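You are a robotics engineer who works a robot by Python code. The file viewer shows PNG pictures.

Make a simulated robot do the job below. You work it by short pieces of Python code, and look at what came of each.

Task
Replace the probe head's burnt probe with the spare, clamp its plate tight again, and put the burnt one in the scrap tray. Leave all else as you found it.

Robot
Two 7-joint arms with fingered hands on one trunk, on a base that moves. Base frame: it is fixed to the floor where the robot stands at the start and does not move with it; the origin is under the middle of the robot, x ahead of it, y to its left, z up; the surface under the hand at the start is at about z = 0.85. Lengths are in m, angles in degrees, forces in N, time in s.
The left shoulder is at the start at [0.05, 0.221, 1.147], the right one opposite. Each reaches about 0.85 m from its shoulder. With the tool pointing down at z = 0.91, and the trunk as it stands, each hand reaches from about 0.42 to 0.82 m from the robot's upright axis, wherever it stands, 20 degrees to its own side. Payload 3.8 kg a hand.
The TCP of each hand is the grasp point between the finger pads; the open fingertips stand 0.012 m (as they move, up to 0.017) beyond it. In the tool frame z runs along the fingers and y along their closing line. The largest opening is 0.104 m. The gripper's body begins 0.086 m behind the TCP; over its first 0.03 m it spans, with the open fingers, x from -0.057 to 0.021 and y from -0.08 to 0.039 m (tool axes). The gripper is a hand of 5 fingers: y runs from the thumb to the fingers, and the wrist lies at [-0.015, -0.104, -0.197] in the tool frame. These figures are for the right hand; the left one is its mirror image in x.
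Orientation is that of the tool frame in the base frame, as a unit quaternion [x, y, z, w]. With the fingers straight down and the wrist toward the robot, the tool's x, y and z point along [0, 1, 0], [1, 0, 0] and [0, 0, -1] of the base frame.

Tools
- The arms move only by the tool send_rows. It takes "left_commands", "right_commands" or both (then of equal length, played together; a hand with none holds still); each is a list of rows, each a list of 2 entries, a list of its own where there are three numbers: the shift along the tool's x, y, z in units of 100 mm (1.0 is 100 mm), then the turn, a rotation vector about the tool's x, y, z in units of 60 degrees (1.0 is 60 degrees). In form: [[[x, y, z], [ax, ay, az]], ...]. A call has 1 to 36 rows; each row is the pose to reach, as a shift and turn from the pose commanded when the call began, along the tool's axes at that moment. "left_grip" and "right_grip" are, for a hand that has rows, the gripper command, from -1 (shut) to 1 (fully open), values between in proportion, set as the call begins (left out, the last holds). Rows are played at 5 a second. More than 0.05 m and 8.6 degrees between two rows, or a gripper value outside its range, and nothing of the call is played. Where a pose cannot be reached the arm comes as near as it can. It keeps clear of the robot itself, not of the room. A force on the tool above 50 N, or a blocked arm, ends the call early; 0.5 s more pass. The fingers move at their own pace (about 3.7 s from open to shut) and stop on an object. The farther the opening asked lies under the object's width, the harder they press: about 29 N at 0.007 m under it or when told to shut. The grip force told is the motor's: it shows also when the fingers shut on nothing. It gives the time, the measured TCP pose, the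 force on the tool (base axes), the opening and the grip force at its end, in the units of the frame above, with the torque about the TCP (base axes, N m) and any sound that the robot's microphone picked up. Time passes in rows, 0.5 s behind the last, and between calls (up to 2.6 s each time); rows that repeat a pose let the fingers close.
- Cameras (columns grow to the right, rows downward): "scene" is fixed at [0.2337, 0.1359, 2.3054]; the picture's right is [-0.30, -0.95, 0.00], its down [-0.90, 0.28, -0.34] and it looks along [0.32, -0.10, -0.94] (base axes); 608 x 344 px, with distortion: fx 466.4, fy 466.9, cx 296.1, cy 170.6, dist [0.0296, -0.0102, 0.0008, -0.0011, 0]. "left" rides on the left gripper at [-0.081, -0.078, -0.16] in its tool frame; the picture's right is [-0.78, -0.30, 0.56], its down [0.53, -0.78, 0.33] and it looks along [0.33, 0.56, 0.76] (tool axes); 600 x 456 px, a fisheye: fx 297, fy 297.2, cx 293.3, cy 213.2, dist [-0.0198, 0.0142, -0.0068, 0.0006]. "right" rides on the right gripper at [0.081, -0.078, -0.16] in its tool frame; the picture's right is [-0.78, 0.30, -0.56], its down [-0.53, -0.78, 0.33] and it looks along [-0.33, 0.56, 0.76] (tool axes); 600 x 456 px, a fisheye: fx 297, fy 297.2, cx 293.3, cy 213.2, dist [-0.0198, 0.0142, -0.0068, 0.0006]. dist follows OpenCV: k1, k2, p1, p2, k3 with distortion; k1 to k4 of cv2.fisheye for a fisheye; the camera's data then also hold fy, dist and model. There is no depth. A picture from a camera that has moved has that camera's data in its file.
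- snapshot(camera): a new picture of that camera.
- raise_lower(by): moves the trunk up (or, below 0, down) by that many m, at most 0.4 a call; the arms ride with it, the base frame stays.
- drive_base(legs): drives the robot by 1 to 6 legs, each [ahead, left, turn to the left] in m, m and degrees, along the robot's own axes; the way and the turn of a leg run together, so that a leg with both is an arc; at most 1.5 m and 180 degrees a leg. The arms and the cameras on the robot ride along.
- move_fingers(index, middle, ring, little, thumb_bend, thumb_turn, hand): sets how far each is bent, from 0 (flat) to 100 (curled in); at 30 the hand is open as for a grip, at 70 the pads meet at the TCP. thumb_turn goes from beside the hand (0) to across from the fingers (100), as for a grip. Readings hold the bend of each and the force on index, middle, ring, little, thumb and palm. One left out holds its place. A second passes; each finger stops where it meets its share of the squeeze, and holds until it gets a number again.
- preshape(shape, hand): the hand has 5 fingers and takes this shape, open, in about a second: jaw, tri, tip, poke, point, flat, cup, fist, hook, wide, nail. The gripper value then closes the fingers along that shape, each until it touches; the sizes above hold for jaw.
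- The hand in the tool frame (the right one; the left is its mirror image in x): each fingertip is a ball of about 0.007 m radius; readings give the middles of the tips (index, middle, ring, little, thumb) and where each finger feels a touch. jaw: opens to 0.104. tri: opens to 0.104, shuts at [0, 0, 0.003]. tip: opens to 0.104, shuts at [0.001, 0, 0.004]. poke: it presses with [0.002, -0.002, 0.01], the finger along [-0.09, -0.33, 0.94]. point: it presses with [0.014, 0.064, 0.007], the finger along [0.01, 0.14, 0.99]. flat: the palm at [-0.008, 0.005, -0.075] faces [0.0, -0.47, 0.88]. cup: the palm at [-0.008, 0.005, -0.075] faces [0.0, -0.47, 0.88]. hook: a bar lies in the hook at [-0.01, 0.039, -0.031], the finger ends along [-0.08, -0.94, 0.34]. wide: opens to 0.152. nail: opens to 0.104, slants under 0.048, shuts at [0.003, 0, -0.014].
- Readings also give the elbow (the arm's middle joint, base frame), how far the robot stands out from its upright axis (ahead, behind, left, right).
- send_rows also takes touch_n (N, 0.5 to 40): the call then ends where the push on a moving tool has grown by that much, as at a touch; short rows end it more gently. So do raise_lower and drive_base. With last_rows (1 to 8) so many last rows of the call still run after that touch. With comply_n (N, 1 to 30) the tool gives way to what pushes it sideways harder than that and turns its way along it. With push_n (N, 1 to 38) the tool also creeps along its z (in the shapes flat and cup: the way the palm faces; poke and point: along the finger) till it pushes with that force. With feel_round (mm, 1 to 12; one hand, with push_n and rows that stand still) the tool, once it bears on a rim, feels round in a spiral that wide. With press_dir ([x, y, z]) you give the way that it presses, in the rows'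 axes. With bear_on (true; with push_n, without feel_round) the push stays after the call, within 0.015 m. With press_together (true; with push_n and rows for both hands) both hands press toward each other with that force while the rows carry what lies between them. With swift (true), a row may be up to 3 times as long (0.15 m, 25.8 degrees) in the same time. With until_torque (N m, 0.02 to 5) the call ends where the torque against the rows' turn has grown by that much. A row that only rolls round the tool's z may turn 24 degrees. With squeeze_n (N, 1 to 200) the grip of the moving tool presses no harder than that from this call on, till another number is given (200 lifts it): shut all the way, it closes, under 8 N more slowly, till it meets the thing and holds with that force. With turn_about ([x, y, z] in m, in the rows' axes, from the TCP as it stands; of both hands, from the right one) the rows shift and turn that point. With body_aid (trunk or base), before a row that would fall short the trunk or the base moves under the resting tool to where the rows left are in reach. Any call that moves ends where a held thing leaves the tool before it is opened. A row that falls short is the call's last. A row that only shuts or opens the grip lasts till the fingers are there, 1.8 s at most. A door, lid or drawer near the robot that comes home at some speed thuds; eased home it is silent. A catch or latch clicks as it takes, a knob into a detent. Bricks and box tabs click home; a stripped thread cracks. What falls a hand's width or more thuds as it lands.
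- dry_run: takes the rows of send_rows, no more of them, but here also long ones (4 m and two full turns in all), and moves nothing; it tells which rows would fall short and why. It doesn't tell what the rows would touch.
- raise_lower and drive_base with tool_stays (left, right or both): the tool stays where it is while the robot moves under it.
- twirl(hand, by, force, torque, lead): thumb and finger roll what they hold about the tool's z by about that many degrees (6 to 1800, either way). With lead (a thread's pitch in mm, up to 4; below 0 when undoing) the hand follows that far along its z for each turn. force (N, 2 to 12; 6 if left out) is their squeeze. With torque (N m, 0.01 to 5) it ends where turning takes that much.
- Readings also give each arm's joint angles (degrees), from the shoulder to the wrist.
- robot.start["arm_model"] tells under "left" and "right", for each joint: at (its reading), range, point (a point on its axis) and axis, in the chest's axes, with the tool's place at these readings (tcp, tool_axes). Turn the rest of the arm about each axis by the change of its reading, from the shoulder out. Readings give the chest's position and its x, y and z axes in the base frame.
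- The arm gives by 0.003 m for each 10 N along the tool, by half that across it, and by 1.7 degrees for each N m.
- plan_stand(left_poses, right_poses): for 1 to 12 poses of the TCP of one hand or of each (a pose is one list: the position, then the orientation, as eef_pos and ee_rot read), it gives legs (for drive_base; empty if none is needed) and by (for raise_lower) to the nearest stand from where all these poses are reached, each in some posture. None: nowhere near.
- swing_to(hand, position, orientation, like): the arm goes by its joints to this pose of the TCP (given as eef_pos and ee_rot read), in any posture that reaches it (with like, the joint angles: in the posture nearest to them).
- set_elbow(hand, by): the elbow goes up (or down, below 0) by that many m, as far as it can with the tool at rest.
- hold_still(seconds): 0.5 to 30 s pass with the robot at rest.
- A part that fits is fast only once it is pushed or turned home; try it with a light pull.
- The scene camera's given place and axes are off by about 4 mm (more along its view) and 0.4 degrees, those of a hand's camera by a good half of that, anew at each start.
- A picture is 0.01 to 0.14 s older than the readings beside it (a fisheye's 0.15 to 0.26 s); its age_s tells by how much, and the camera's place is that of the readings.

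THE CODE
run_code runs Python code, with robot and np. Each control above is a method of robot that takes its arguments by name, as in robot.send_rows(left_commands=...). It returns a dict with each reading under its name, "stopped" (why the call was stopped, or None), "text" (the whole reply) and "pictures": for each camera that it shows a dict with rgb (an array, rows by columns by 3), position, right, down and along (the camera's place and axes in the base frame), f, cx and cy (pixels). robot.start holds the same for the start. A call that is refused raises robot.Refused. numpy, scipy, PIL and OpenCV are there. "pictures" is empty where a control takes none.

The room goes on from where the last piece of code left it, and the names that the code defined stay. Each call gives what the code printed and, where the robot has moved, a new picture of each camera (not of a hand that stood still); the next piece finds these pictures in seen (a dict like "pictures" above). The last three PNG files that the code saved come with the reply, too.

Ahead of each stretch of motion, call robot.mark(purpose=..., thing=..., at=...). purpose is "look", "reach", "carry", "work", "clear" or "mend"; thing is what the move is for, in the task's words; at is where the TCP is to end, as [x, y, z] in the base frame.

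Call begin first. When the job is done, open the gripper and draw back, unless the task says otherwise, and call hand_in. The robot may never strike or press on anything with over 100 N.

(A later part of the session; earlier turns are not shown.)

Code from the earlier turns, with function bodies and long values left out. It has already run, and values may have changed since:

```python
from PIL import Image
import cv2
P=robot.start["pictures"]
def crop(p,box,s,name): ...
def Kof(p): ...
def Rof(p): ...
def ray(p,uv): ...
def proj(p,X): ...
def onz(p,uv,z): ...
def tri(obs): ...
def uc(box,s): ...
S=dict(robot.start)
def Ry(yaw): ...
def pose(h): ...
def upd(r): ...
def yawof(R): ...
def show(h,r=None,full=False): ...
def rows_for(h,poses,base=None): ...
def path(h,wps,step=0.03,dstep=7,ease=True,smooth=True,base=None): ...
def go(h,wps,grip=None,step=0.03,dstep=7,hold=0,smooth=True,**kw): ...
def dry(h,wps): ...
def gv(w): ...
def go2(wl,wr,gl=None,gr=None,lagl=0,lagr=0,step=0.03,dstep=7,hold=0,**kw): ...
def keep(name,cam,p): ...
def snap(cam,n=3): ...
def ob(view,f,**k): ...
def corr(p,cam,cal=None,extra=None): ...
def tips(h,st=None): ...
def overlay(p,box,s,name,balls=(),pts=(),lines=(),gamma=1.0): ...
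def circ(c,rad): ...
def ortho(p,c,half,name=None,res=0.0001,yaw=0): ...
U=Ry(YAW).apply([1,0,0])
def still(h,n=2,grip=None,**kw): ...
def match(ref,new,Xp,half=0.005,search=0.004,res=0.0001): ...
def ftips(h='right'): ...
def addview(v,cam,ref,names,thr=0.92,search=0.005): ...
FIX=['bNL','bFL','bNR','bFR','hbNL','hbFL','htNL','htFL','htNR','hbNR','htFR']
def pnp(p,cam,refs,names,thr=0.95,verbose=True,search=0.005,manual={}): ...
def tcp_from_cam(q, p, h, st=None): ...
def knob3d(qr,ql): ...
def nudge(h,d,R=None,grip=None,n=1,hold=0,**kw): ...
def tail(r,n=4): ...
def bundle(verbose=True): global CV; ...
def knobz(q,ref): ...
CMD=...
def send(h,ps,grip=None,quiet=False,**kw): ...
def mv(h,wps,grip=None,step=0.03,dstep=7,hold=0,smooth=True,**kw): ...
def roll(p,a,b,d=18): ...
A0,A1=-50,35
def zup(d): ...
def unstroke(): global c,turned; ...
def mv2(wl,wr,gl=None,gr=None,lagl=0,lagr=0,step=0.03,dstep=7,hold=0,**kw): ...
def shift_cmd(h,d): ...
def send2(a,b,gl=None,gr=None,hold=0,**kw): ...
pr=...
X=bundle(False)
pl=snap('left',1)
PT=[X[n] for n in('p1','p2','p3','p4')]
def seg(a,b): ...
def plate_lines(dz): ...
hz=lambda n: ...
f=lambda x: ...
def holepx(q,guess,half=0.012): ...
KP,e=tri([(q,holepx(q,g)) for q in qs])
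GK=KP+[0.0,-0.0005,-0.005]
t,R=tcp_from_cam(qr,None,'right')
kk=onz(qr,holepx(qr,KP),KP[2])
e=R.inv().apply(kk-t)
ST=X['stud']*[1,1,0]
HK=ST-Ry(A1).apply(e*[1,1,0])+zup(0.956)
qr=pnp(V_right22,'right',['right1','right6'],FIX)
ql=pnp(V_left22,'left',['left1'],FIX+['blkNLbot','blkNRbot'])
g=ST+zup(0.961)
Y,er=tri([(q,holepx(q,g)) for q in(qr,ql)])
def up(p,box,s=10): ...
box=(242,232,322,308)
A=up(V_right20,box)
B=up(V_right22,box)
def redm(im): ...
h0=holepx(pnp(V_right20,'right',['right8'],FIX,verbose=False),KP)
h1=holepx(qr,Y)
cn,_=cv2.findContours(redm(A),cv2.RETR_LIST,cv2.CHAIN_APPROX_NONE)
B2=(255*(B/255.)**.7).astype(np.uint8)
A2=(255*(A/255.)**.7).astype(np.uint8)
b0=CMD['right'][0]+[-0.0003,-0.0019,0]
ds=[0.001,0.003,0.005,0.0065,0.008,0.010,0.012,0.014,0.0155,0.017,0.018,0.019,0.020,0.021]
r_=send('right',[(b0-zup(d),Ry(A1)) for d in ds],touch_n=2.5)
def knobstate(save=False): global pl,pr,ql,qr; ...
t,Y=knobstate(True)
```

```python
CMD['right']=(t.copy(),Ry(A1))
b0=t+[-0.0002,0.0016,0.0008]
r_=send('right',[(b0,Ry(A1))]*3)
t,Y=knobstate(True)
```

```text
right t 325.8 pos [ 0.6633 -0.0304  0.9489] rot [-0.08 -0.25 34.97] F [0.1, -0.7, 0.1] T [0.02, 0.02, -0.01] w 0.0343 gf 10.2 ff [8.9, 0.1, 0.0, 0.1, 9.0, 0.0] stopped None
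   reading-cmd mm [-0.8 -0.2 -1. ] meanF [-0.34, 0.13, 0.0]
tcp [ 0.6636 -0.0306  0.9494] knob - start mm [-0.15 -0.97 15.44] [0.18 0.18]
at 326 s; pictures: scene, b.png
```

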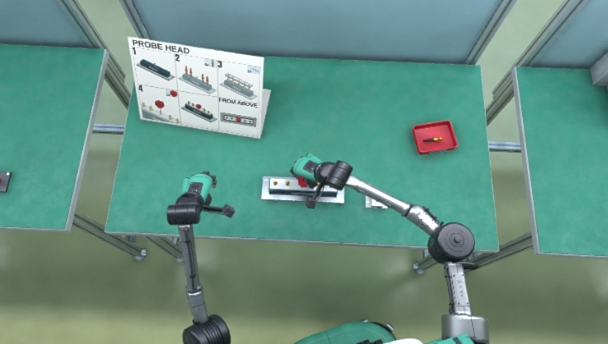

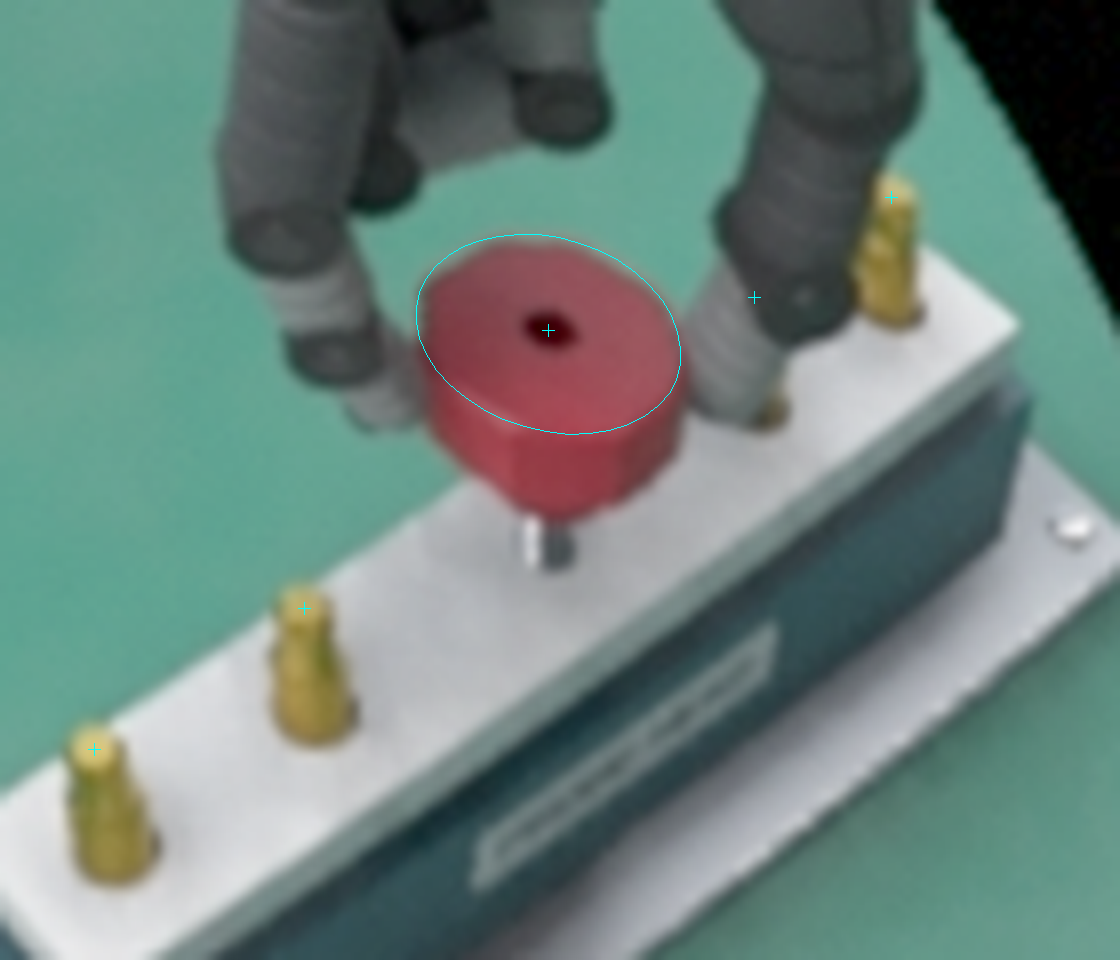

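```python
b0=CMD['right'][0]+[0.0001,0.0007,0]
ds=[0.0,0.001,0.002,0.003,0.0045,0.006,0.0075,0.009,0.010,0.011,0.012,0.013,0.014]
r_=send('right',[(b0-zup(d),Ry(A1)) for d in ds],touch_n=2.5);ftips();tail(r_)
t,Y=knobstate(True)
```

```text
CMD reset to reading
right t 328.7 pos [ 0.6642 -0.0292  0.9391] rot [-0.08 -0.25 34.97] F [-0.7, -0.7, -0.8] T [-0.01, 0.01, -0.02] w 0.0338 gf 10.3 ff [9.0, 0.1, 0.1, 0.2, 9.3, 0.0] stopped stopped in row 12 (right hand): the force on the tool changed by as much as was asked; the commanded pose now lies on the row's line, as far along as the tool got
   reading-cmd mm [0. 0. 0.] meanF None
   tips [ 0.4 23.2  3.5] [ -0.3 -24.4   3.3] touch [[-0.0008, 0.0198, 0.0037], None, None, None, [-0.0006, -0.0204, 0.0027]]
right joints allow a turn about the tool's z of: [100.0, 0.0]
stopped in row 12 (right hand): the force on the tool changed by as much as was asked; the commanded pose now lies on the row's line, as far along as the tool got
tcp [ 0.6639 -0.0299  0.9395] knob - start mm [ 0.31 -0.35  5.7 ] [0.14 0.14]
at 329 s; pictures: scene, right, b.png
```

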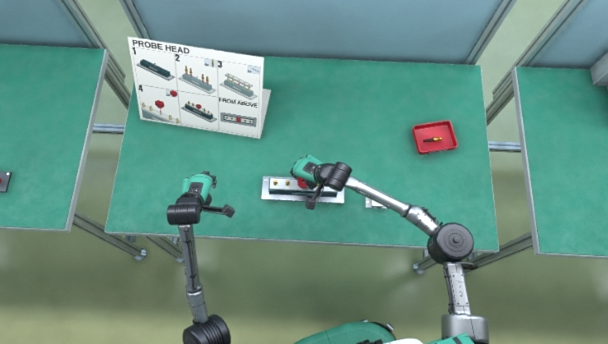

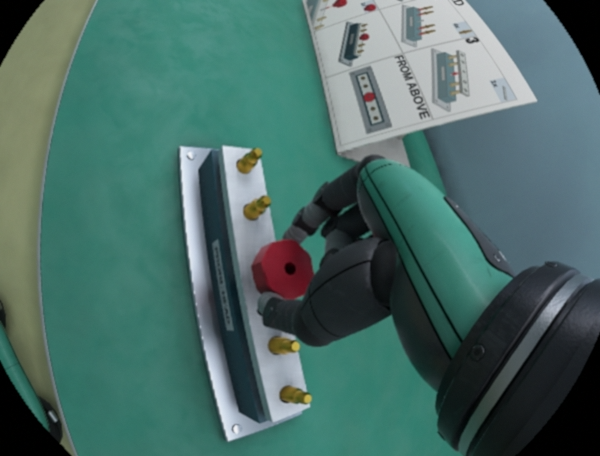

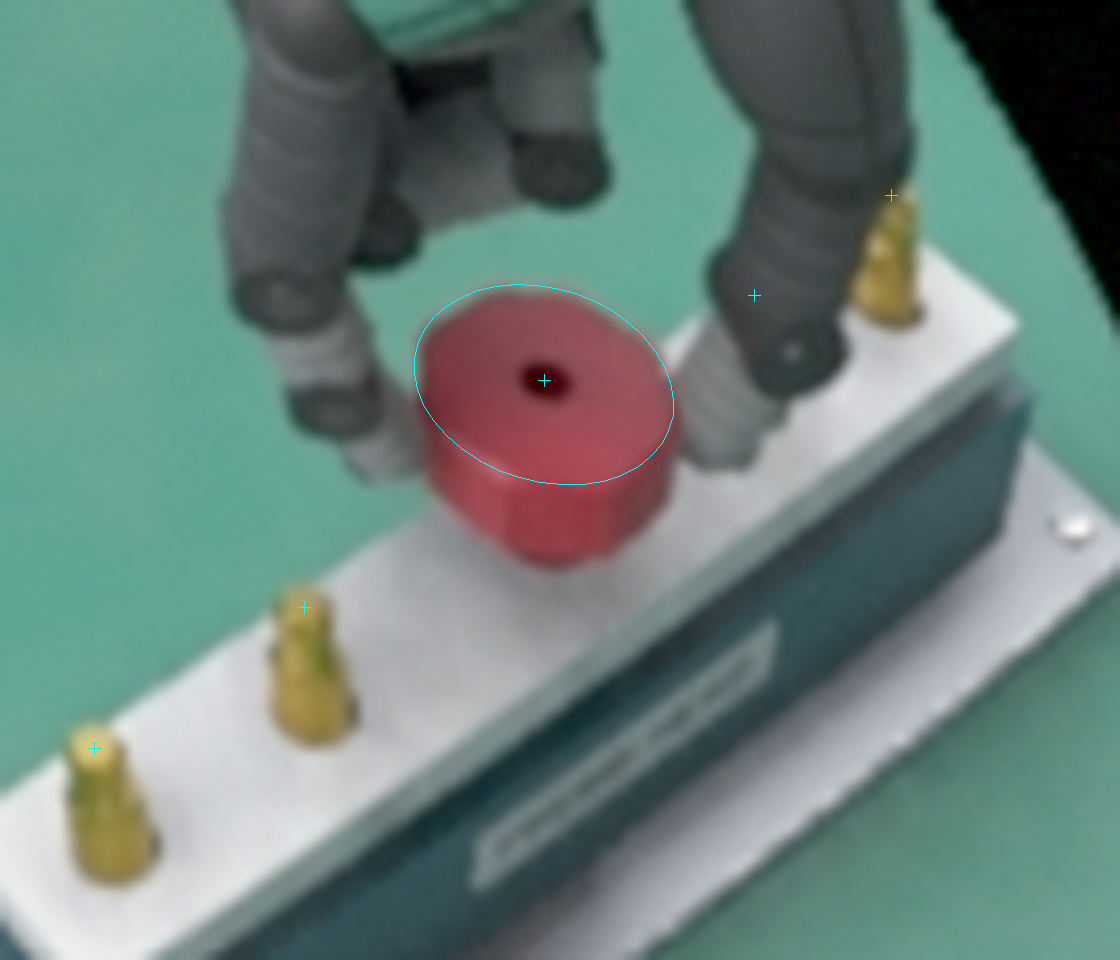

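```python
CMD['right']=(t.copy(),Ry(A1))
AX=np.array([0.6649,-0.0305,0]);e=Ry(A1).inv().apply(AX-t*[1,1,0]);print(e)
zc=t[2]
robot.mark(purpose='work',thing='knob that clamps the plate',at=[0.665,-0.0305,0.934])
an=np.linspace(A1,A0,12)
ps=[(AX-Ry(a).apply(e)+zup(zc-0.0013-0.0003*i/11),Ry(a)) for i,a in enumerate(an)]
r_=send('right',ps+[ps[-1]],until_torque=0.15);ftips();tail(r_)
on=85
t,Y=knobstate(True)
```

```text
[-0.001   0.0005  0.    ]
right t 331.4 pos [ 0.6662 -0.0293  0.9392] rot [  0.08  -0.25 -49.87] F [2.4, -2.1, 0.8] T [0.0, -0.03, 0.04] w 0.035 gf 9.7 ff [10.9, 0.0, 0.0, 0.1, 7.9, 0.1] stopped None
   reading-cmd mm [0.8 0.2 1.3] meanF None
   tips [-0.2 25.5  4.2] [  0.7 -24.4   3.6] touch [[-0.0011, 0.0211, 0.004], None, None, None, [-0.0012, -0.0184, 0.0025]]
right joints allow a turn about the tool's z of: [10.0, -80.0]
tcp [ 0.661  -0.026   0.9371] knob - start mm [-5.95 -7.37 -5.75] [3.49 3.49]
at 331 s; pictures: scene, right, b.png
```

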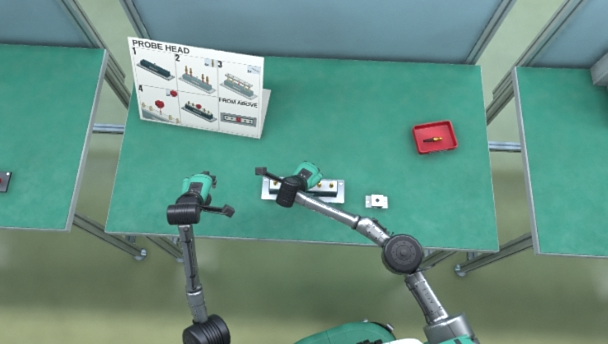

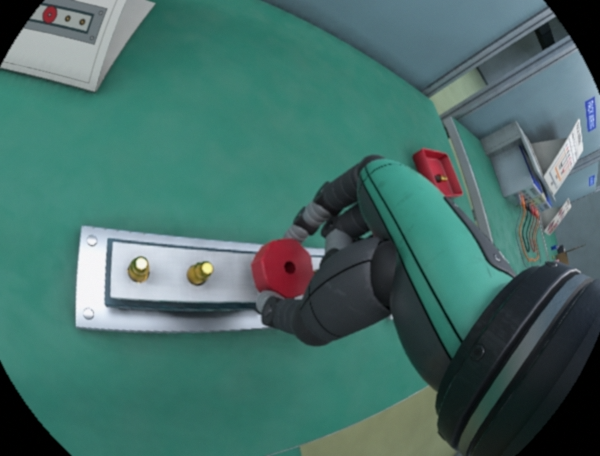

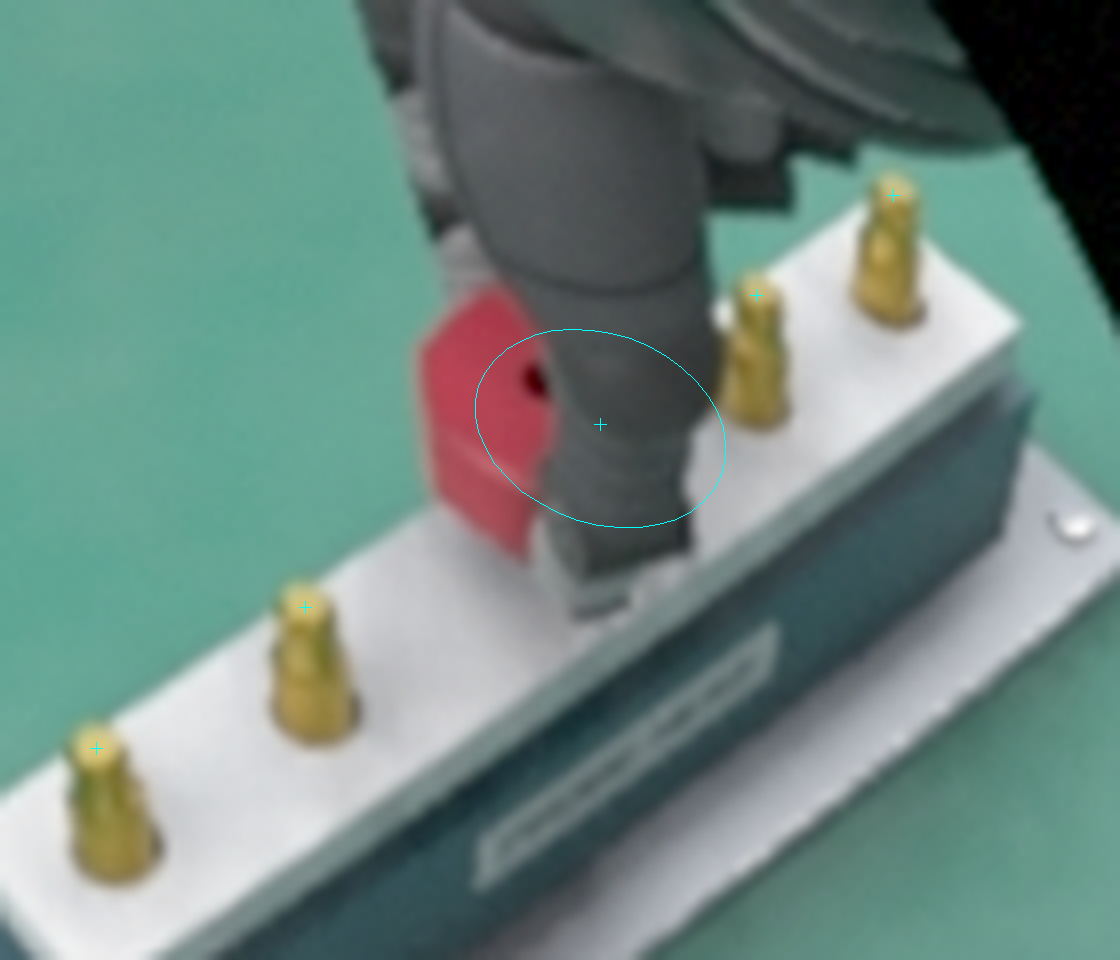

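```python
c=np.array([0.6649,-0.0313,0.9398])
def regrip(a_from,a_to=A1,sq=10):
    send('right',[CMD['right']],grip=gv(0.048),quiet=True)
    send('right',[(c,Ry(a_from+8))]+roll(c,a_from+8,a_to,20),quiet=True)
    r0=send('right',[CMD['right']],grip=-1,squeeze_n=sq,quiet=True)
    return r0
def onstroke(push=0.0015):
    global c,on
    r0=regrip(A0)
    t,Y=knobstate()
    c1=c-zup(push)
    r=send('right',[(c1,Ry(A1-7))]+roll(c1,A1-7,A0,16),quiet=True,until_torque=0.15);on+=85;c=c-zup(0.00125*85/360)
    print(S['clock'],on,'F0',r0.get('right_mean force'),'F',S['right_contact_force'],'T',S['right_ft_torque'],'w',S['right_width'],S['right_finger forces'][0],S['right_eef_pos'],r['stopped'],[l for l in r['text'].split('\n') if 'sound' in l or 'hear' in l or 'click' in l or 'crack' in l])
    return r,Y
for i in range(4):
    r_,Y=onstroke()
    if r_['stopped']: break
```

```text
tcp [ 0.6652 -0.0308  0.9403] knob - start mm [ 0.04 -0.02  6.04] [0.07 0.07]
337.6 170 F0 [0.7, 0.21, 0.11] F [2.0, 0.4, 1.6] T [0.0, 0.02, 0.05] w 0.0344 10.4 [0.6656, -0.0293, 0.9404] None []
tcp [ 0.6657 -0.031   0.9388] knob - start mm [ 0.15 -0.22  5.35] [0.19 0.19]
343.8 255 F0 [0.33, 0.04, 0.06] F [-1.3, -0.5, 1.4] T [-0.03, 0.03, 0.05] w 0.0338 9.0 [0.6641, -0.032, 0.939] None []
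tcp [ 0.6654 -0.0312  0.9396] knob - start mm [ 0.13 -0.21  5.03] [0.17 0.17]
350.1 340 F0 [1.12, 0.37, 0.09] F [-0.6, -2.1, 2.3] T [0.0, -0.01, 0.06] w 0.033 10.8 [0.6656, -0.0323, 0.9391] None []
tcp [ 0.6657 -0.0309  0.9389] knob - start mm [ 0.31 -0.36  4.72] [0.21 0.21]
356.4 425 F0 [-0.2, -0.04, 0.17] F [1.4, -0.2, 1.2] T [0.0, 0.01, 0.03] w 0.0329 10.7 [0.6644, -0.0309, 0.9383] None []
at 356 s; pictures: scene
```

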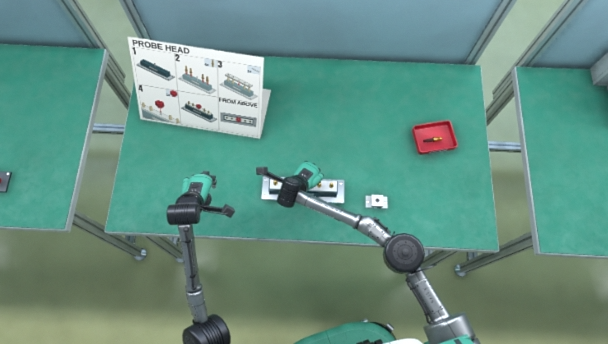

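```python
for i in range(13):
    r_,Y=onstroke(push=0.0005)
    if r_['stopped'] or Y[2]-X['knob'][2]<0.0011: break
```

```text
tcp [ 0.6654 -0.0318  0.9386] knob - start mm [ 0.21 -0.57  4.25] [0.18 0.18]
362.8 510 F0 [0.67, 0.36, -0.1] F [0.5, -1.2, -0.2] T [-0.02, 0.0, 0.02] w 0.0342 10.1 [0.6653, -0.0326, 0.9388] None []
tcp [ 0.6651 -0.0315  0.9388] knob - start mm [ 0.17 -0.38  4.13] [0.25 0.25]
369.0 595 F0 [0.67, -0.11, -0.02] F [0.4, -0.8, 0.8] T [-0.01, -0.01, -0.01] w 0.035 9.8 [0.6649, -0.0304, 0.939] None []
tcp [ 0.6654 -0.0313  0.9382] knob - start mm [ 0.36 -0.5   3.58] [0.26 0.26]
375.3 680 F0 [0.36, 0.0, 0.21] F [-0.1, -0.5, 0.8] T [-0.01, 0.01, 0.03] w 0.0337 10.1 [0.6653, -0.0313, 0.9383] None []
tcp [ 0.6652 -0.0311  0.9377] knob - start mm [ 0.18 -0.09  3.82] [0.18 0.18]
382.1 765 F0 [0.72, 0.38, 0.27] F [0.6, -2.6, 2.3] T [0.03, 0.03, 0.03] w 0.0346 10.2 [0.6648, -0.0315, 0.9386] None []
tcp [ 0.6652 -0.0312  0.9371] knob - start mm [ 0.29 -0.3   3.39] [0.24 0.24]
388.8 850 F0 [0.34, 0.3, 0.03] F [-0.5, -1.0, -0.4] T [0.02, 0.01, 0.04] w 0.0335 9.7 [0.6644, -0.0296, 0.9368] None []
tcp [ 0.6656 -0.0313  0.9366] knob - start mm [ 0.28 -0.46  2.83] [0.3 0.3]
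395.0 935 F0 [0.32, 0.06, 0.07] F [1.0, 0.8, -0.7] T [0.04, -0.04, 0.04] w 0.0346 8.4 [0.6646, -0.0312, 0.9356] None []
tcp [ 0.6654 -0.0306  0.9367] knob - start mm [ 0.09 -0.    3.15] [0.23 0.23]
401.2 1020 F0 [0.28, 0.36, -0.13] F [0.1, 1.1, 0.1] T [0.03, -0.01, 0.05] w 0.0341 9.5 [0.6648, -0.031, 0.9366] None []
tcp [ 0.6649 -0.0311  0.9365] knob - start mm [ 0.2  -0.12  2.67] [0.24 0.24]
407.5 1105 F0 [0.41, 0.33, 0.2] F [2.5, 1.1, -0.8] T [-0.02, -0.01, 0.04] w 0.0342 9.9 [0.6654, -0.0304, 0.9365] None []
tcp [ 0.6656 -0.0311  0.9358] knob - start mm [ 0.13 -0.17  2.56] [0.22 0.22]
414.2 1190 F0 [0.52, 0.19, 0.21] F [1.4, -1.4, 0.7] T [-0.04, -0.01, 0.04] w 0.0337 10.7 [0.6647, -0.0323, 0.9352] None []
tcp [ 0.665  -0.0322  0.9357] knob - start mm [ 0.17 -0.34  2.02] [0.25 0.25]
421.0 1275 F0 [0.23, -0.09, 0.11] F [0.3, -0.4, 0.1] T [-0.01, 0.01, 0.05] w 0.0335 8.2 [0.6645, -0.0318, 0.9352] None []
tcp [ 0.6655 -0.0314  0.9361] knob - start mm [ 0.22 -0.19  1.69] [0.2 0.2]
427.1 1360 F0 [0.62, 0.44, 0.06] F [0.5, -0.9, 0.7] T [-0.02, 0.04, 0.06] w 0.0339 10.0 [0.6642, -0.0309, 0.9352] None []
tcp [ 0.6647 -0.0314  0.9355] knob - start mm [ 0.3  -0.39  1.35] [0.24 0.24]
433.3 1445 F0 [0.21, 0.22, 0.1] F [1.1, 1.9, 1.0] T [-0.03, 0.01, 0.03] w 0.0331 9.4 [0.6654, -0.0297, 0.9358] None []
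tcp [ 0.6654 -0.031   0.9347] knob - start mm [ 0.36 -0.55  0.9 ] [0.19 0.19]
440.2 1530 F0 [0.76, 0.4, 0.03] F [2.0, -1.4, 0.3] T [0.0, 0.04, 0.03] w 0.0324 10.8 [0.6646, -0.0303, 0.9348] None []
at 440 s; pictures: scene, right
```

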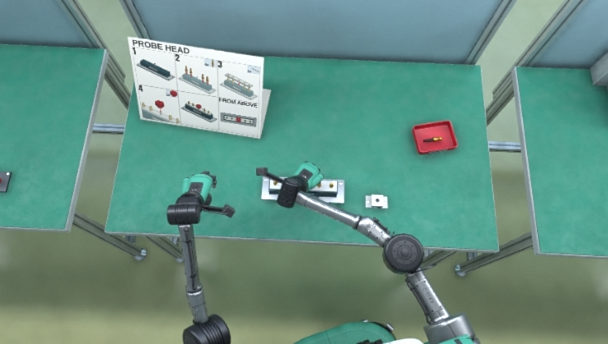

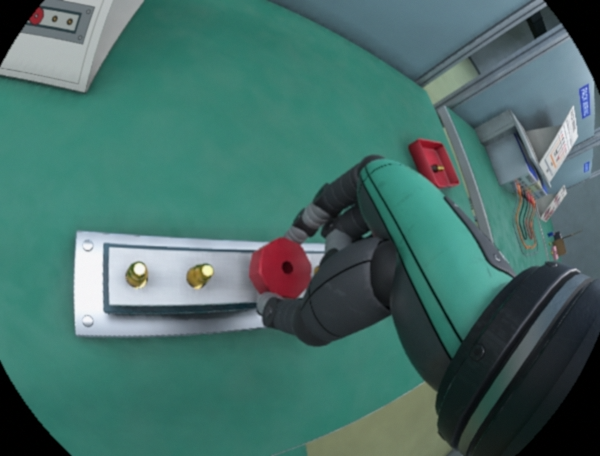

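```python
for i in range(5):
    r0=regrip(A0,sq=14)
    t,Y=knobstate()
    r_=send('right',roll(c,A1,A0,12 if i<2 else 6),quiet=True,until_torque=0.13);on+=85
    show('right');tail(r_)
    if r_['stopped']: break
    c=c-zup(0.00125*85/360)
print(on)
```

```text
tcp [ 0.6653 -0.0311  0.935 ] knob - start mm [ 0.17 -0.2   0.91] [0.23 0.23]
right t 447.4 pos [ 0.6623 -0.0315  0.935 ] rot [  0.    -0.17 -50.01] F [1.9, 0.2, 0.4] T [-0.02, 0.01, 0.02] w 0.0327 gf 13.9 ff [14.1, 0.0, 0.1, 0.0, 12.3, 0.0] stopped None
right joints allow a turn about the tool's z of: [10.0, -80.0]
tcp [ 0.6654 -0.031   0.9338] knob - start mm [ 0.39 -0.52  0.18] [0.16 0.16]
right t 454.0 pos [ 0.6637 -0.0322  0.9348] rot [  0.25  -0.08 -50.12] F [1.7, -0.5, -0.2] T [-0.04, -0.01, 0.02] w 0.0327 gf 13.9 ff [13.7, 0.0, 0.0, 0.0, 12.7, 0.1] stopped None
right joints allow a turn about the tool's z of: [10.0, -80.0]
tcp [ 0.6651 -0.0304  0.9348] knob - start mm [0.19 0.04 0.47] [0.25 0.25]
right t 462.0 pos [ 0.6666 -0.0304  0.9346] rot [  0.    -0.17 -50.01] F [1.4, -0.8, -0.8] T [0.0, -0.07, 0.07] w 0.0331 gf 13.6 ff [13.7, 0.0, 0.0, 0.0, 12.3, 0.0] stopped None
right joints allow a turn about the tool's z of: [10.0, -80.0]
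tcp [ 0.6652 -0.0303  0.9346] knob - start mm [0.08 0.15 0.3 ] [0.23 0.23]
  CMD reset to reading
right t 471.1 pos [ 0.666  -0.0314  0.9346] rot [  0.    -0.33 -47.44] F [-0.9, -1.3, 1.7] T [-0.01, 0.0, 0.13] w 0.0331 gf 14.1 ff [14.6, 0.0, 0.0, 0.1, 13.5, 0.0] stopped stopped in row 15 (right hand): the torque grew by the amount asked; the commanded pose is now the measured one
right joints allow a turn about the tool's z of: [10.0, -80.0]
stopped in row 15 (right hand): the torque grew by the amount asked; the commanded pose is now the measured one
1870
at 471 s; pictures: scene
```

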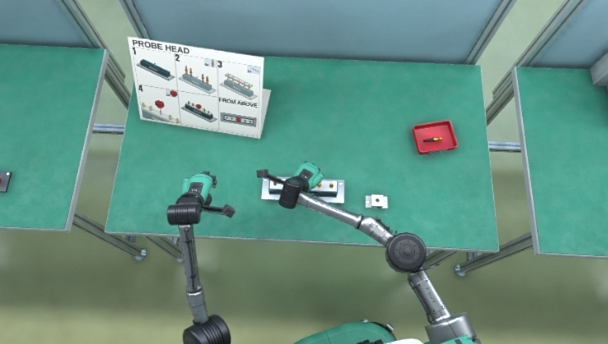

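```python
CMD['right']=(np.array([0.6650,-0.0312,c[2]+0.0003]),Ry(-47.44))
r0=regrip(-47.44,a_to=15,sq=20);show('right')
keep('right23','right',snap('right',1))
a=15;log=[]
for i in range(8):
    r_=send('right',[(c,Ry(a-2)),(c,Ry(a-4))],quiet=True,until_torque=0.2);a-=4
    show('right');tail(r_);log.append((a,S['right_ft_torque'][2]))
    if r_['stopped'] or S['right_ft_torque'][2]>0.24: break
print(log)
```

```text
right t 475.5 pos [ 0.6661 -0.0325  0.9339] rot [ 0.   -0.32 14.38] F [2.5, -1.0, 0.4] T [0.0, -0.01, -0.12] w 0.032 gf 19.7 ff [18.8, 0.1, 0.0, 0.0, 17.6, 0.0] stopped None
right t 476.3 pos [ 0.6663 -0.0328  0.9344] rot [ 0.08 -0.41 10.46] F [0.3, -1.0, -0.4] T [0.0, -0.03, 0.0] w 0.0309 gf 19.6 ff [18.9, 0.0, 0.0, 0.1, 18.7, 0.0] stopped None
right joints allow a turn about the tool's z of: [70.0, -20.0]
right t 477.2 pos [ 0.6662 -0.0329  0.9343] rot [ 0.16 -0.32  6.89] F [1.4, -0.9, 0.2] T [0.01, -0.05, 0.11] w 0.0316 gf 19.7 ff [19.9, 0.0, 0.1, 0.0, 18.7, 0.1] stopped None
right joints allow a turn about the tool's z of: [70.0, -30.0]
right t 478.0 pos [ 0.6656 -0.0319  0.9338] rot [ 0.08 -0.41  2.84] F [0.8, -3.4, -0.2] T [-0.03, -0.04, 0.16] w 0.0316 gf 19.9 ff [19.9, 0.0, 0.0, 0.0, 19.6, 0.1] stopped None
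right joints allow a turn about the tool's z of: [60.0, -30.0]
right t 478.7 pos [ 0.6657 -0.0323  0.9338] rot [ 0.   -0.49 -1.13] F [-0.7, -4.8, -0.5] T [0.0, -0.03, 0.15] w 0.0316 gf 20.4 ff [19.6, 0.0, 0.1, 0.0, 19.7, 0.0] stopped None
right joints allow a turn about the tool's z of: [60.0, -30.0]
right t 479.4 pos [ 0.6657 -0.0317  0.9337] rot [ 0.   -0.49 -4.94] F [0.6, -3.6, 0.3] T [-0.01, 0.03, 0.26] w 0.0302 gf 19.9 ff [20.1, 0.0, 0.0, 0.0, 19.3, 0.0] stopped None
right joints allow a turn about the tool's z of: [60.0, -40.0]
[(11, 0.0), (7, 0.11), (3, 0.16), (-1, 0.15), (-5, 0.26)]
at 479 s; pictures: scene, right
```

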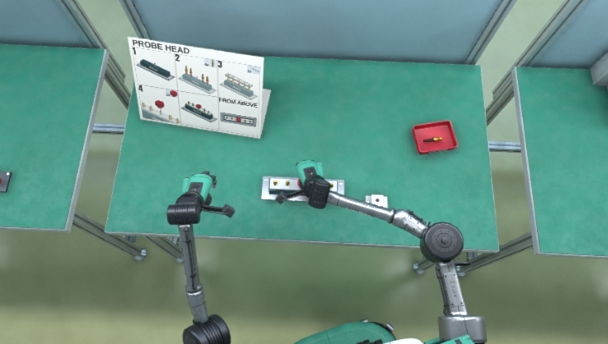

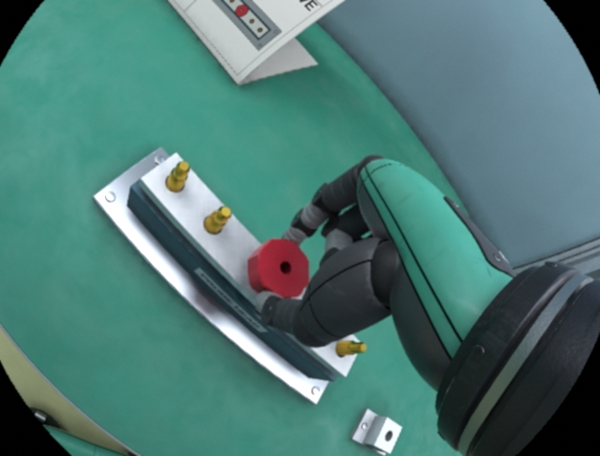

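```python
keep('right24','right',snap('right',1))
def kview(p):
    q=pnp(p,'right',['right1','right5','right6'],FIX,search=0.009)
    Yk=onz(q,holepx(q,X['knob']),X['knob'][2]);return q,Yk
ims=[]
for p in (V_right1,V_right2,V_right23,V_right24):
    q,Yk=kview(p);im=ortho(q,Yk,0.03);im=(255*(im/255.)**.6).astype(np.uint8)
    for a_ in range(0,360,10):
        d=np.array([np.sin(np.radians(a_)),-np.cos(np.radians(a_))]);cv2.line(im,tuple((300+d*215).astype(int).tolist()),tuple((300+d*(240 if a_%90==0 else 225)).astype(int).tolist()),(255,255,0),1)
    ims.append(im)
Image.fromarray(np.vstack([np.hstack(ims[:2]),np.hstack(ims[2:])])).save('c.png');ftips()
```

```text
pnp right [-0.2 -0.2 -0.4  0.2 -0.5 -0.2] {'bNL': 0.02, 'bFL': 0.02, 'bNR': 0.01, 'hbNL': 0.0, 'hbFL': 0.0, 'htNL': 0.0, 'htFL': 0.0, 'htNR': 0.01, 'hbNR': 0.01, 'htFR': 0.01}
pnp right [-1.   0.   0.2  0.1 -0.7 -0.2] {'bNL': 0.03, 'bFL': 0.09, 'bNR': 0.2, 'hbNL': 0.29, 'hbFL': 0.04, 'htNL': 0.28, 'htFL': 0.04, 'htNR': 0.26, 'hbNR': 0.04}
pnp right [-0.8 -0.6  0.9  3.  -1.5  0.3] {'bNL': 0.03, 'bNR': 0.09}
pnp right [ 0.3  1.4  0.6  3.6 -2.3 -1.6] {'bNL': 0.23, 'bFL': 0.18, 'bNR': 0.32, 'hbNL': 0.25, 'hbFL': 0.25, 'htNL': 0.29, 'htFL': 0.15, 'htFR': 0.16}
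   tips [ 0.3 22.2  3.4] [  1.6 -24.7   2.6] touch [[0.0001, 0.0175, 0.0035], None, None, None, [0.0026, -0.0204, 0.003]]
at 479 s; pictures: c.png
```

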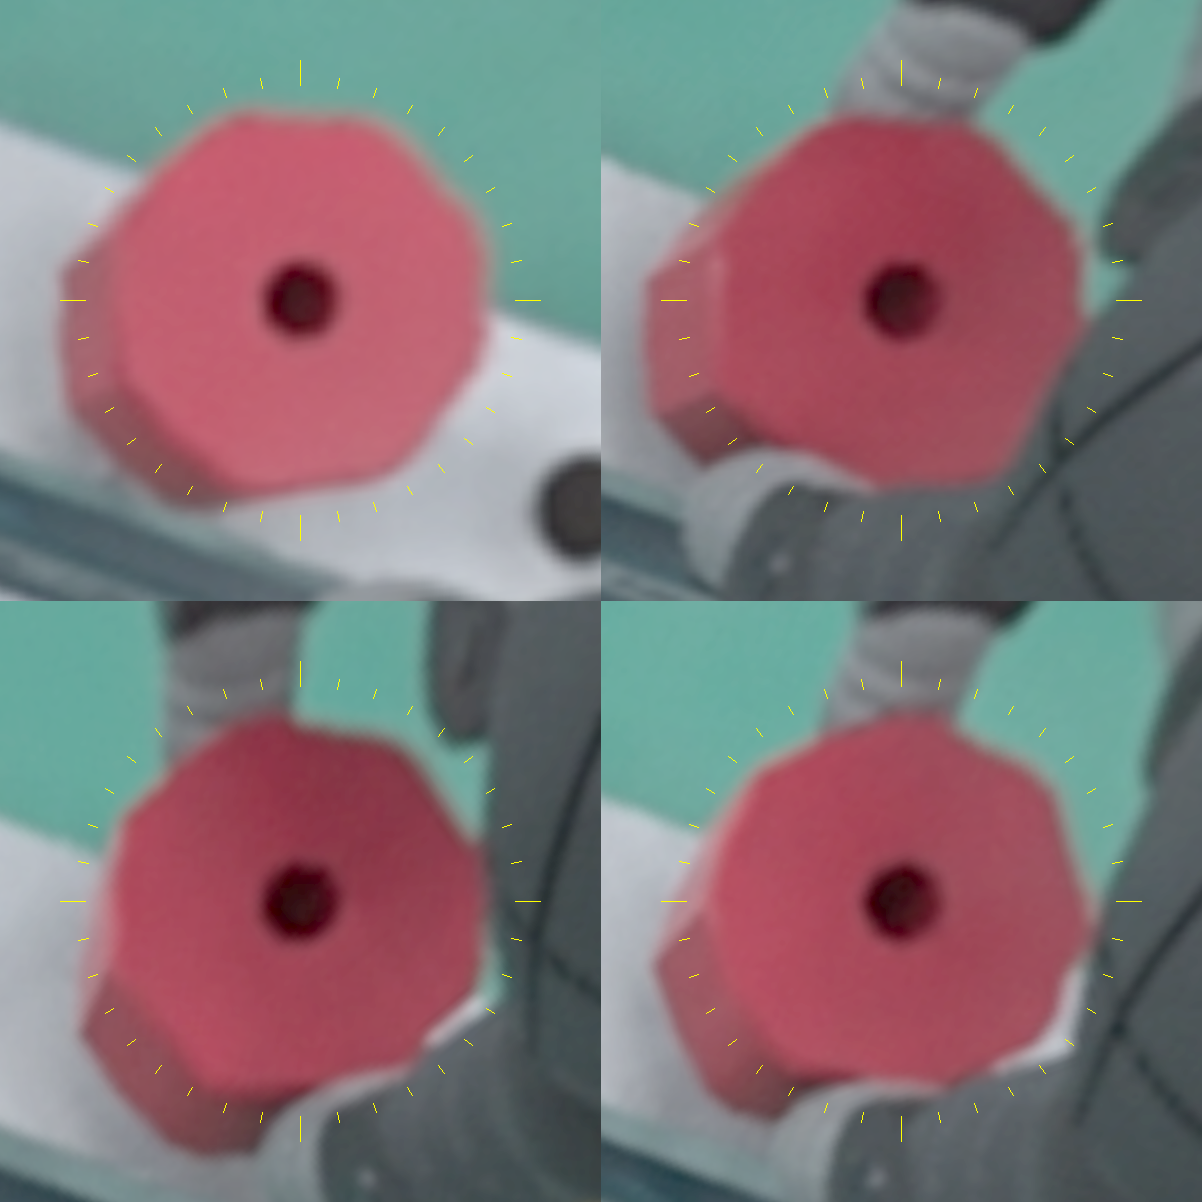

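```python
def kimg(p,rot=0,label=''):
    q,Yk=kview(p);im=ortho(q,Yk,0.025,yaw=rot);im=(255*(im/255.)**.6).astype(np.uint8)
    for a_ in range(0,360,10):
        d=np.array([np.sin(np.radians(a_)),-np.cos(np.radians(a_))]);cv2.line(im,tuple((250+d*205).astype(int).tolist()),tuple((250+d*(235 if a_%90==0 else 215)).astype(int).tolist()),(255,255,0),1)
    cv2.putText(im,label,(5,20),0,.6,(255,255,255),1);return im
V_prev=pr
ims=[kimg(V_prev,82.4,'prev+82.4'),kimg(V_right23,0,'regrip'),kimg(V_right24,-19.3,'now-19.3'),kimg(V_right22,1867.4,'start of thread+1867')]
Image.fromarray(np.vstack([np.hstack(ims[:2]),np.hstack(ims[2:])])).save('c.png')
```

```text
pnp right [ 0.8 -0.   0.6 -0.2  2.7  1.2] {'bNL': 0.07, 'bNR': 0.02}
pnp right [-0.8 -0.6  0.9  3.  -1.5  0.3] {'bNL': 0.03, 'bNR': 0.09}
pnp right [ 0.3  1.4  0.6  3.6 -2.3 -1.6] {'bNL': 0.23, 'bFL': 0.18, 'bNR': 0.32, 'hbNL': 0.25, 'hbFL': 0.25, 'htNL': 0.29, 'htFL': 0.15, 'htFR': 0.16}
pnp right [ 0.6 -0.1  0.4  1.6  0.5 -4. ] {'bNL': 0.07, 'bNR': 0.1}
at 479 s; pictures: c.png
```

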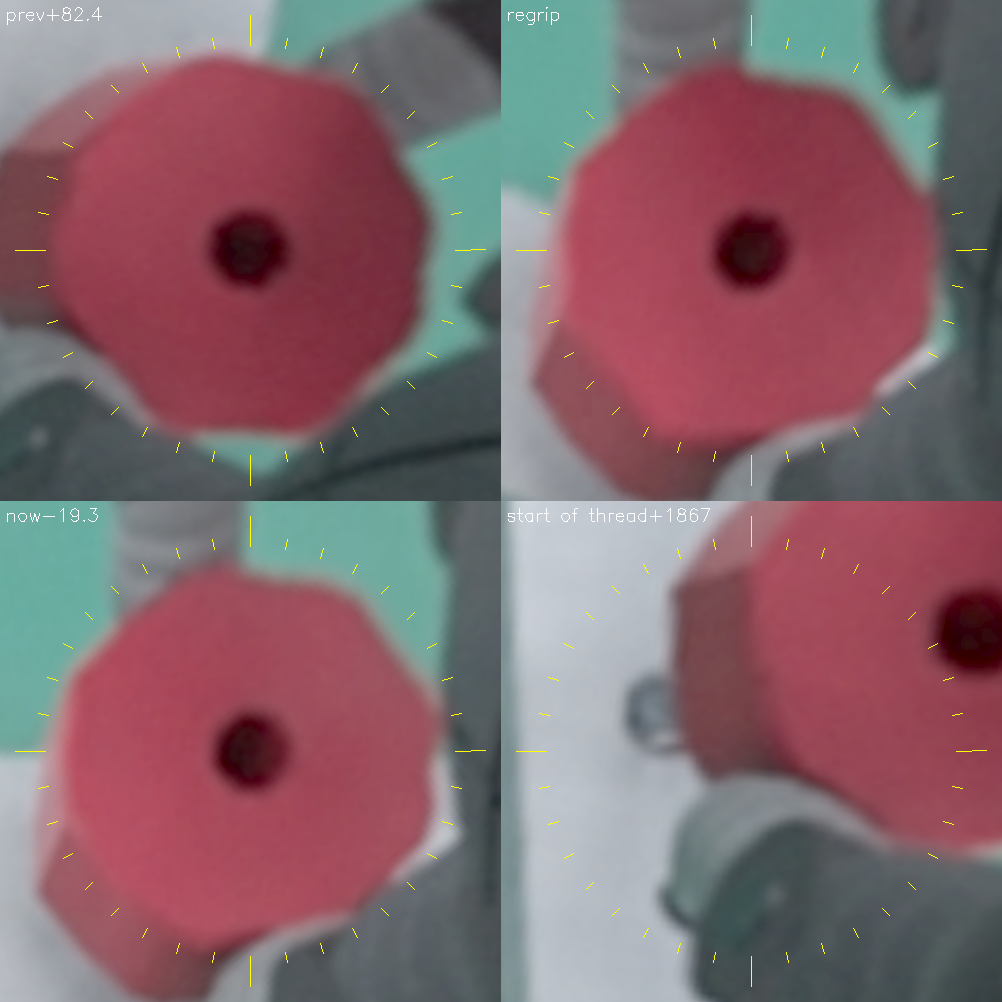

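```python
c=c+[0,-0.0006,0]
for i in range(5):
    r_=send('right',[(c,Ry(a-2)),(c,Ry(a-4))],quiet=True,until_torque=0.2);a-=4
    show('right');tail(r_);log.append((a,S['right_ft_torque'][2]))
    if r_['stopped'] or S['right_ft_torque'][2]>0.36: break
print(log)
keep('right25','right',snap('right',1))
ims=[kimg(V_right24,0,'before'),kimg(V_right25,a+5,'now, turned back by hand angle')]
Image.fromarray(np.hstack(ims)).save('c.png')
```

```text
right t 480.2 pos [ 0.6656 -0.0318  0.9336] rot [ 0.16 -0.32 -8.92] F [1.1, -3.9, -0.3] T [-0.01, -0.01, 0.29] w 0.0302 gf 20.1 ff [20.1, 0.0, 0.0, 0.0, 18.8, 0.1] stopped None
right joints allow a turn about the tool's z of: [50.0, -40.0]
right t 480.9 pos [ 0.6654 -0.032   0.9336] rot [ -0.32  -0.16 -12.75] F [0.9, -2.3, 0.1] T [0.01, 0.0, 0.33] w 0.0307 gf 19.8 ff [20.8, 0.0, 0.0, 0.0, 18.7, 0.1] stopped None
right joints allow a turn about the tool's z of: [50.0, -50.0]
right t 481.5 pos [ 0.6653 -0.0319  0.9336] rot [ -0.08  -0.24 -16.67] F [1.3, -2.2, -0.4] T [-0.02, -0.02, 0.37] w 0.0307 gf 20.0 ff [21.2, 0.1, 0.0, 0.0, 18.8, 0.1] stopped None
right joints allow a turn about the tool's z of: [40.0, -50.0]
[(11, 0.0), (7, 0.11), (3, 0.16), (-1, 0.15), (-5, 0.26), (-9, 0.29), (-13, 0.33), (-17, 0.37)]
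pnp right [ 0.3  1.4  0.6  3.6 -2.3 -1.6] {'bNL': 0.23, 'bFL': 0.18, 'bNR': 0.32, 'hbNL': 0.25, 'hbFL': 0.25, 'htNL': 0.29, 'htFL': 0.15, 'htFR': 0.16}
pnp right [ -0.6   1.4   0.1   9.9  -7.9 -22.1] {'bNL': 0.26, 'bFL': 0.16, 'bNR': 0.1, 'hbNL': 0.1, 'hbFL': 0.41, 'htNL': 0.19, 'htFL': 0.02, 'htNR': 0.22, 'hbNR': 0.17, 'htFR': 0.21}
at 481 s; pictures: scene, right, c.png
```

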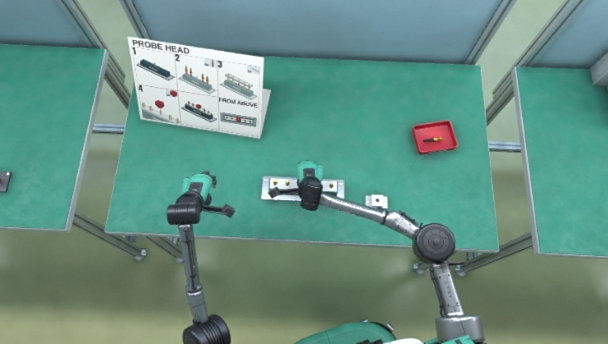

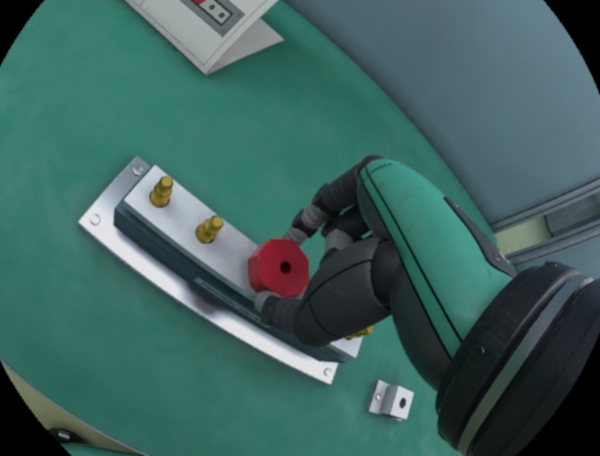

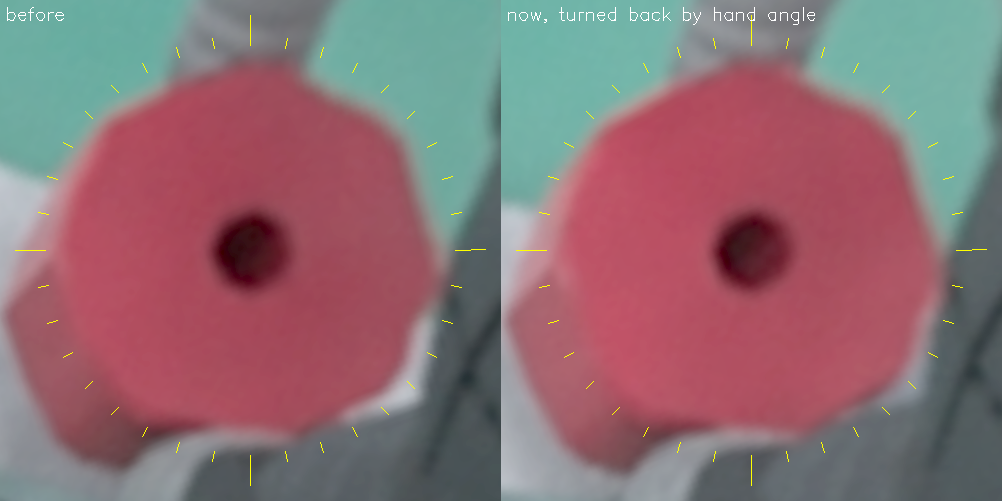

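```python
END=np.array([0.55,-0.26,1.04])
robot.mark(purpose='clear',thing='knob that clamps the plate',at=list(map(float,END)))
r_=send('right',[CMD['right']],grip=gv(0.056));tail(r_)
keep('right26','right',snap('right',1))
r_=mv('right',[(c+zup(0.07),Ry(a)),(END,Ry(0))],grip=1,hold=1);tail(r_)
pr=snap('right',1);pl=snap('left',1);psn=snap('scene',1)
qr=pnp(pr,'right',['right0','right9'],FIX);ql=pnp(pl,'left',['left1'],FIX+['blkNLbot','blkNRbot'])
Y,er=tri([(q,holepx(q,X['knob'])) for q in(qr,ql)]);print('knob - start mm',(Y-X['knob'])*1000,er)
overlay(qr,(20,0,220,210),5,'a.png',lines=plate_lines(0)[:4],pts=PT)
q26,Y26=kview(V_right26)
ims=[ortho(q26,Y26,0.025),ortho(qr,Y,0.025),ortho(ql,Y,0.025)]
Image.fromarray(np.hstack(ims)).save('b.png')
Image.fromarray(np.vstack([up(P['scene'],(110,30,500,250),3),up(psn,(110,30,500,250),3)])).save('c.png')
```

```text
right t 483.2 pos [ 0.6649 -0.0321  0.9335] rot [ -0.24  -0.08 -17.41] F [0.2, -0.5, 0.6] T [0.01, 0.01, 0.01] w 0.0567 gf 0.2 ff [0.0, 0.0, 0.0, 0.0, 0.0, 0.0] stopped None
   reading-cmd mm [ 0.  -0.2 -0.4] meanF [0.72, -0.49, -0.17]
right joints allow a turn about the tool's z of: [40.0, -50.0]
right t 486.2 pos [ 0.548  -0.259   1.0407] rot [ 0.16 -0.49 -0.49] F [0.1, 0.3, 0.1] T [0.02, -0.01, 0.0] w 0.0929 gf 0.1 ff [0.1, 0.0, 0.1, 0.0, 0.0, 0.1] stopped None
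   reading-cmd mm [-2.   1.   0.7] meanF None
right joints allow a turn about the tool's z of: [150.0, -20.0]
pnp right [-0.9 -0.4  0.6  2.9 -1.8  1.5] {'bNL': 0.07, 'bNR': 0.14, 'bFR': 0.11, 'hbNL': 0.26, 'hbFL': 0.24, 'htNL': 0.49, 'htFL': 0.26, 'htNR': 0.62, 'hbNR': 0.22, 'htFR': 0.43}
pnp left [-0.1 -0.3 -0.3  1.2  0.4 -1. ] {'bNL': 0.02, 'bFL': 0.02, 'bNR': 0.22, 'blkNLbot': 0.06, 'blkNRbot': 0.29}
knob - start mm [-0.1568 -0.1013 -0.1684] [0.1501 0.1501]
pnp right [-0.5  0.1  0.6  1.2 -1.   0.6] {'bNL': 0.06, 'bFL': 0.02, 'bNR': 0.3, 'hbNL': 0.08, 'hbFL': 0.6, 'htNL': 0.26, 'htFL': 0.16, 'htNR': 0.05, 'hbNR': 0.19, 'htFR': 0.23}
at 488 s; pictures: scene, right, a.png, b.png, c.png
```

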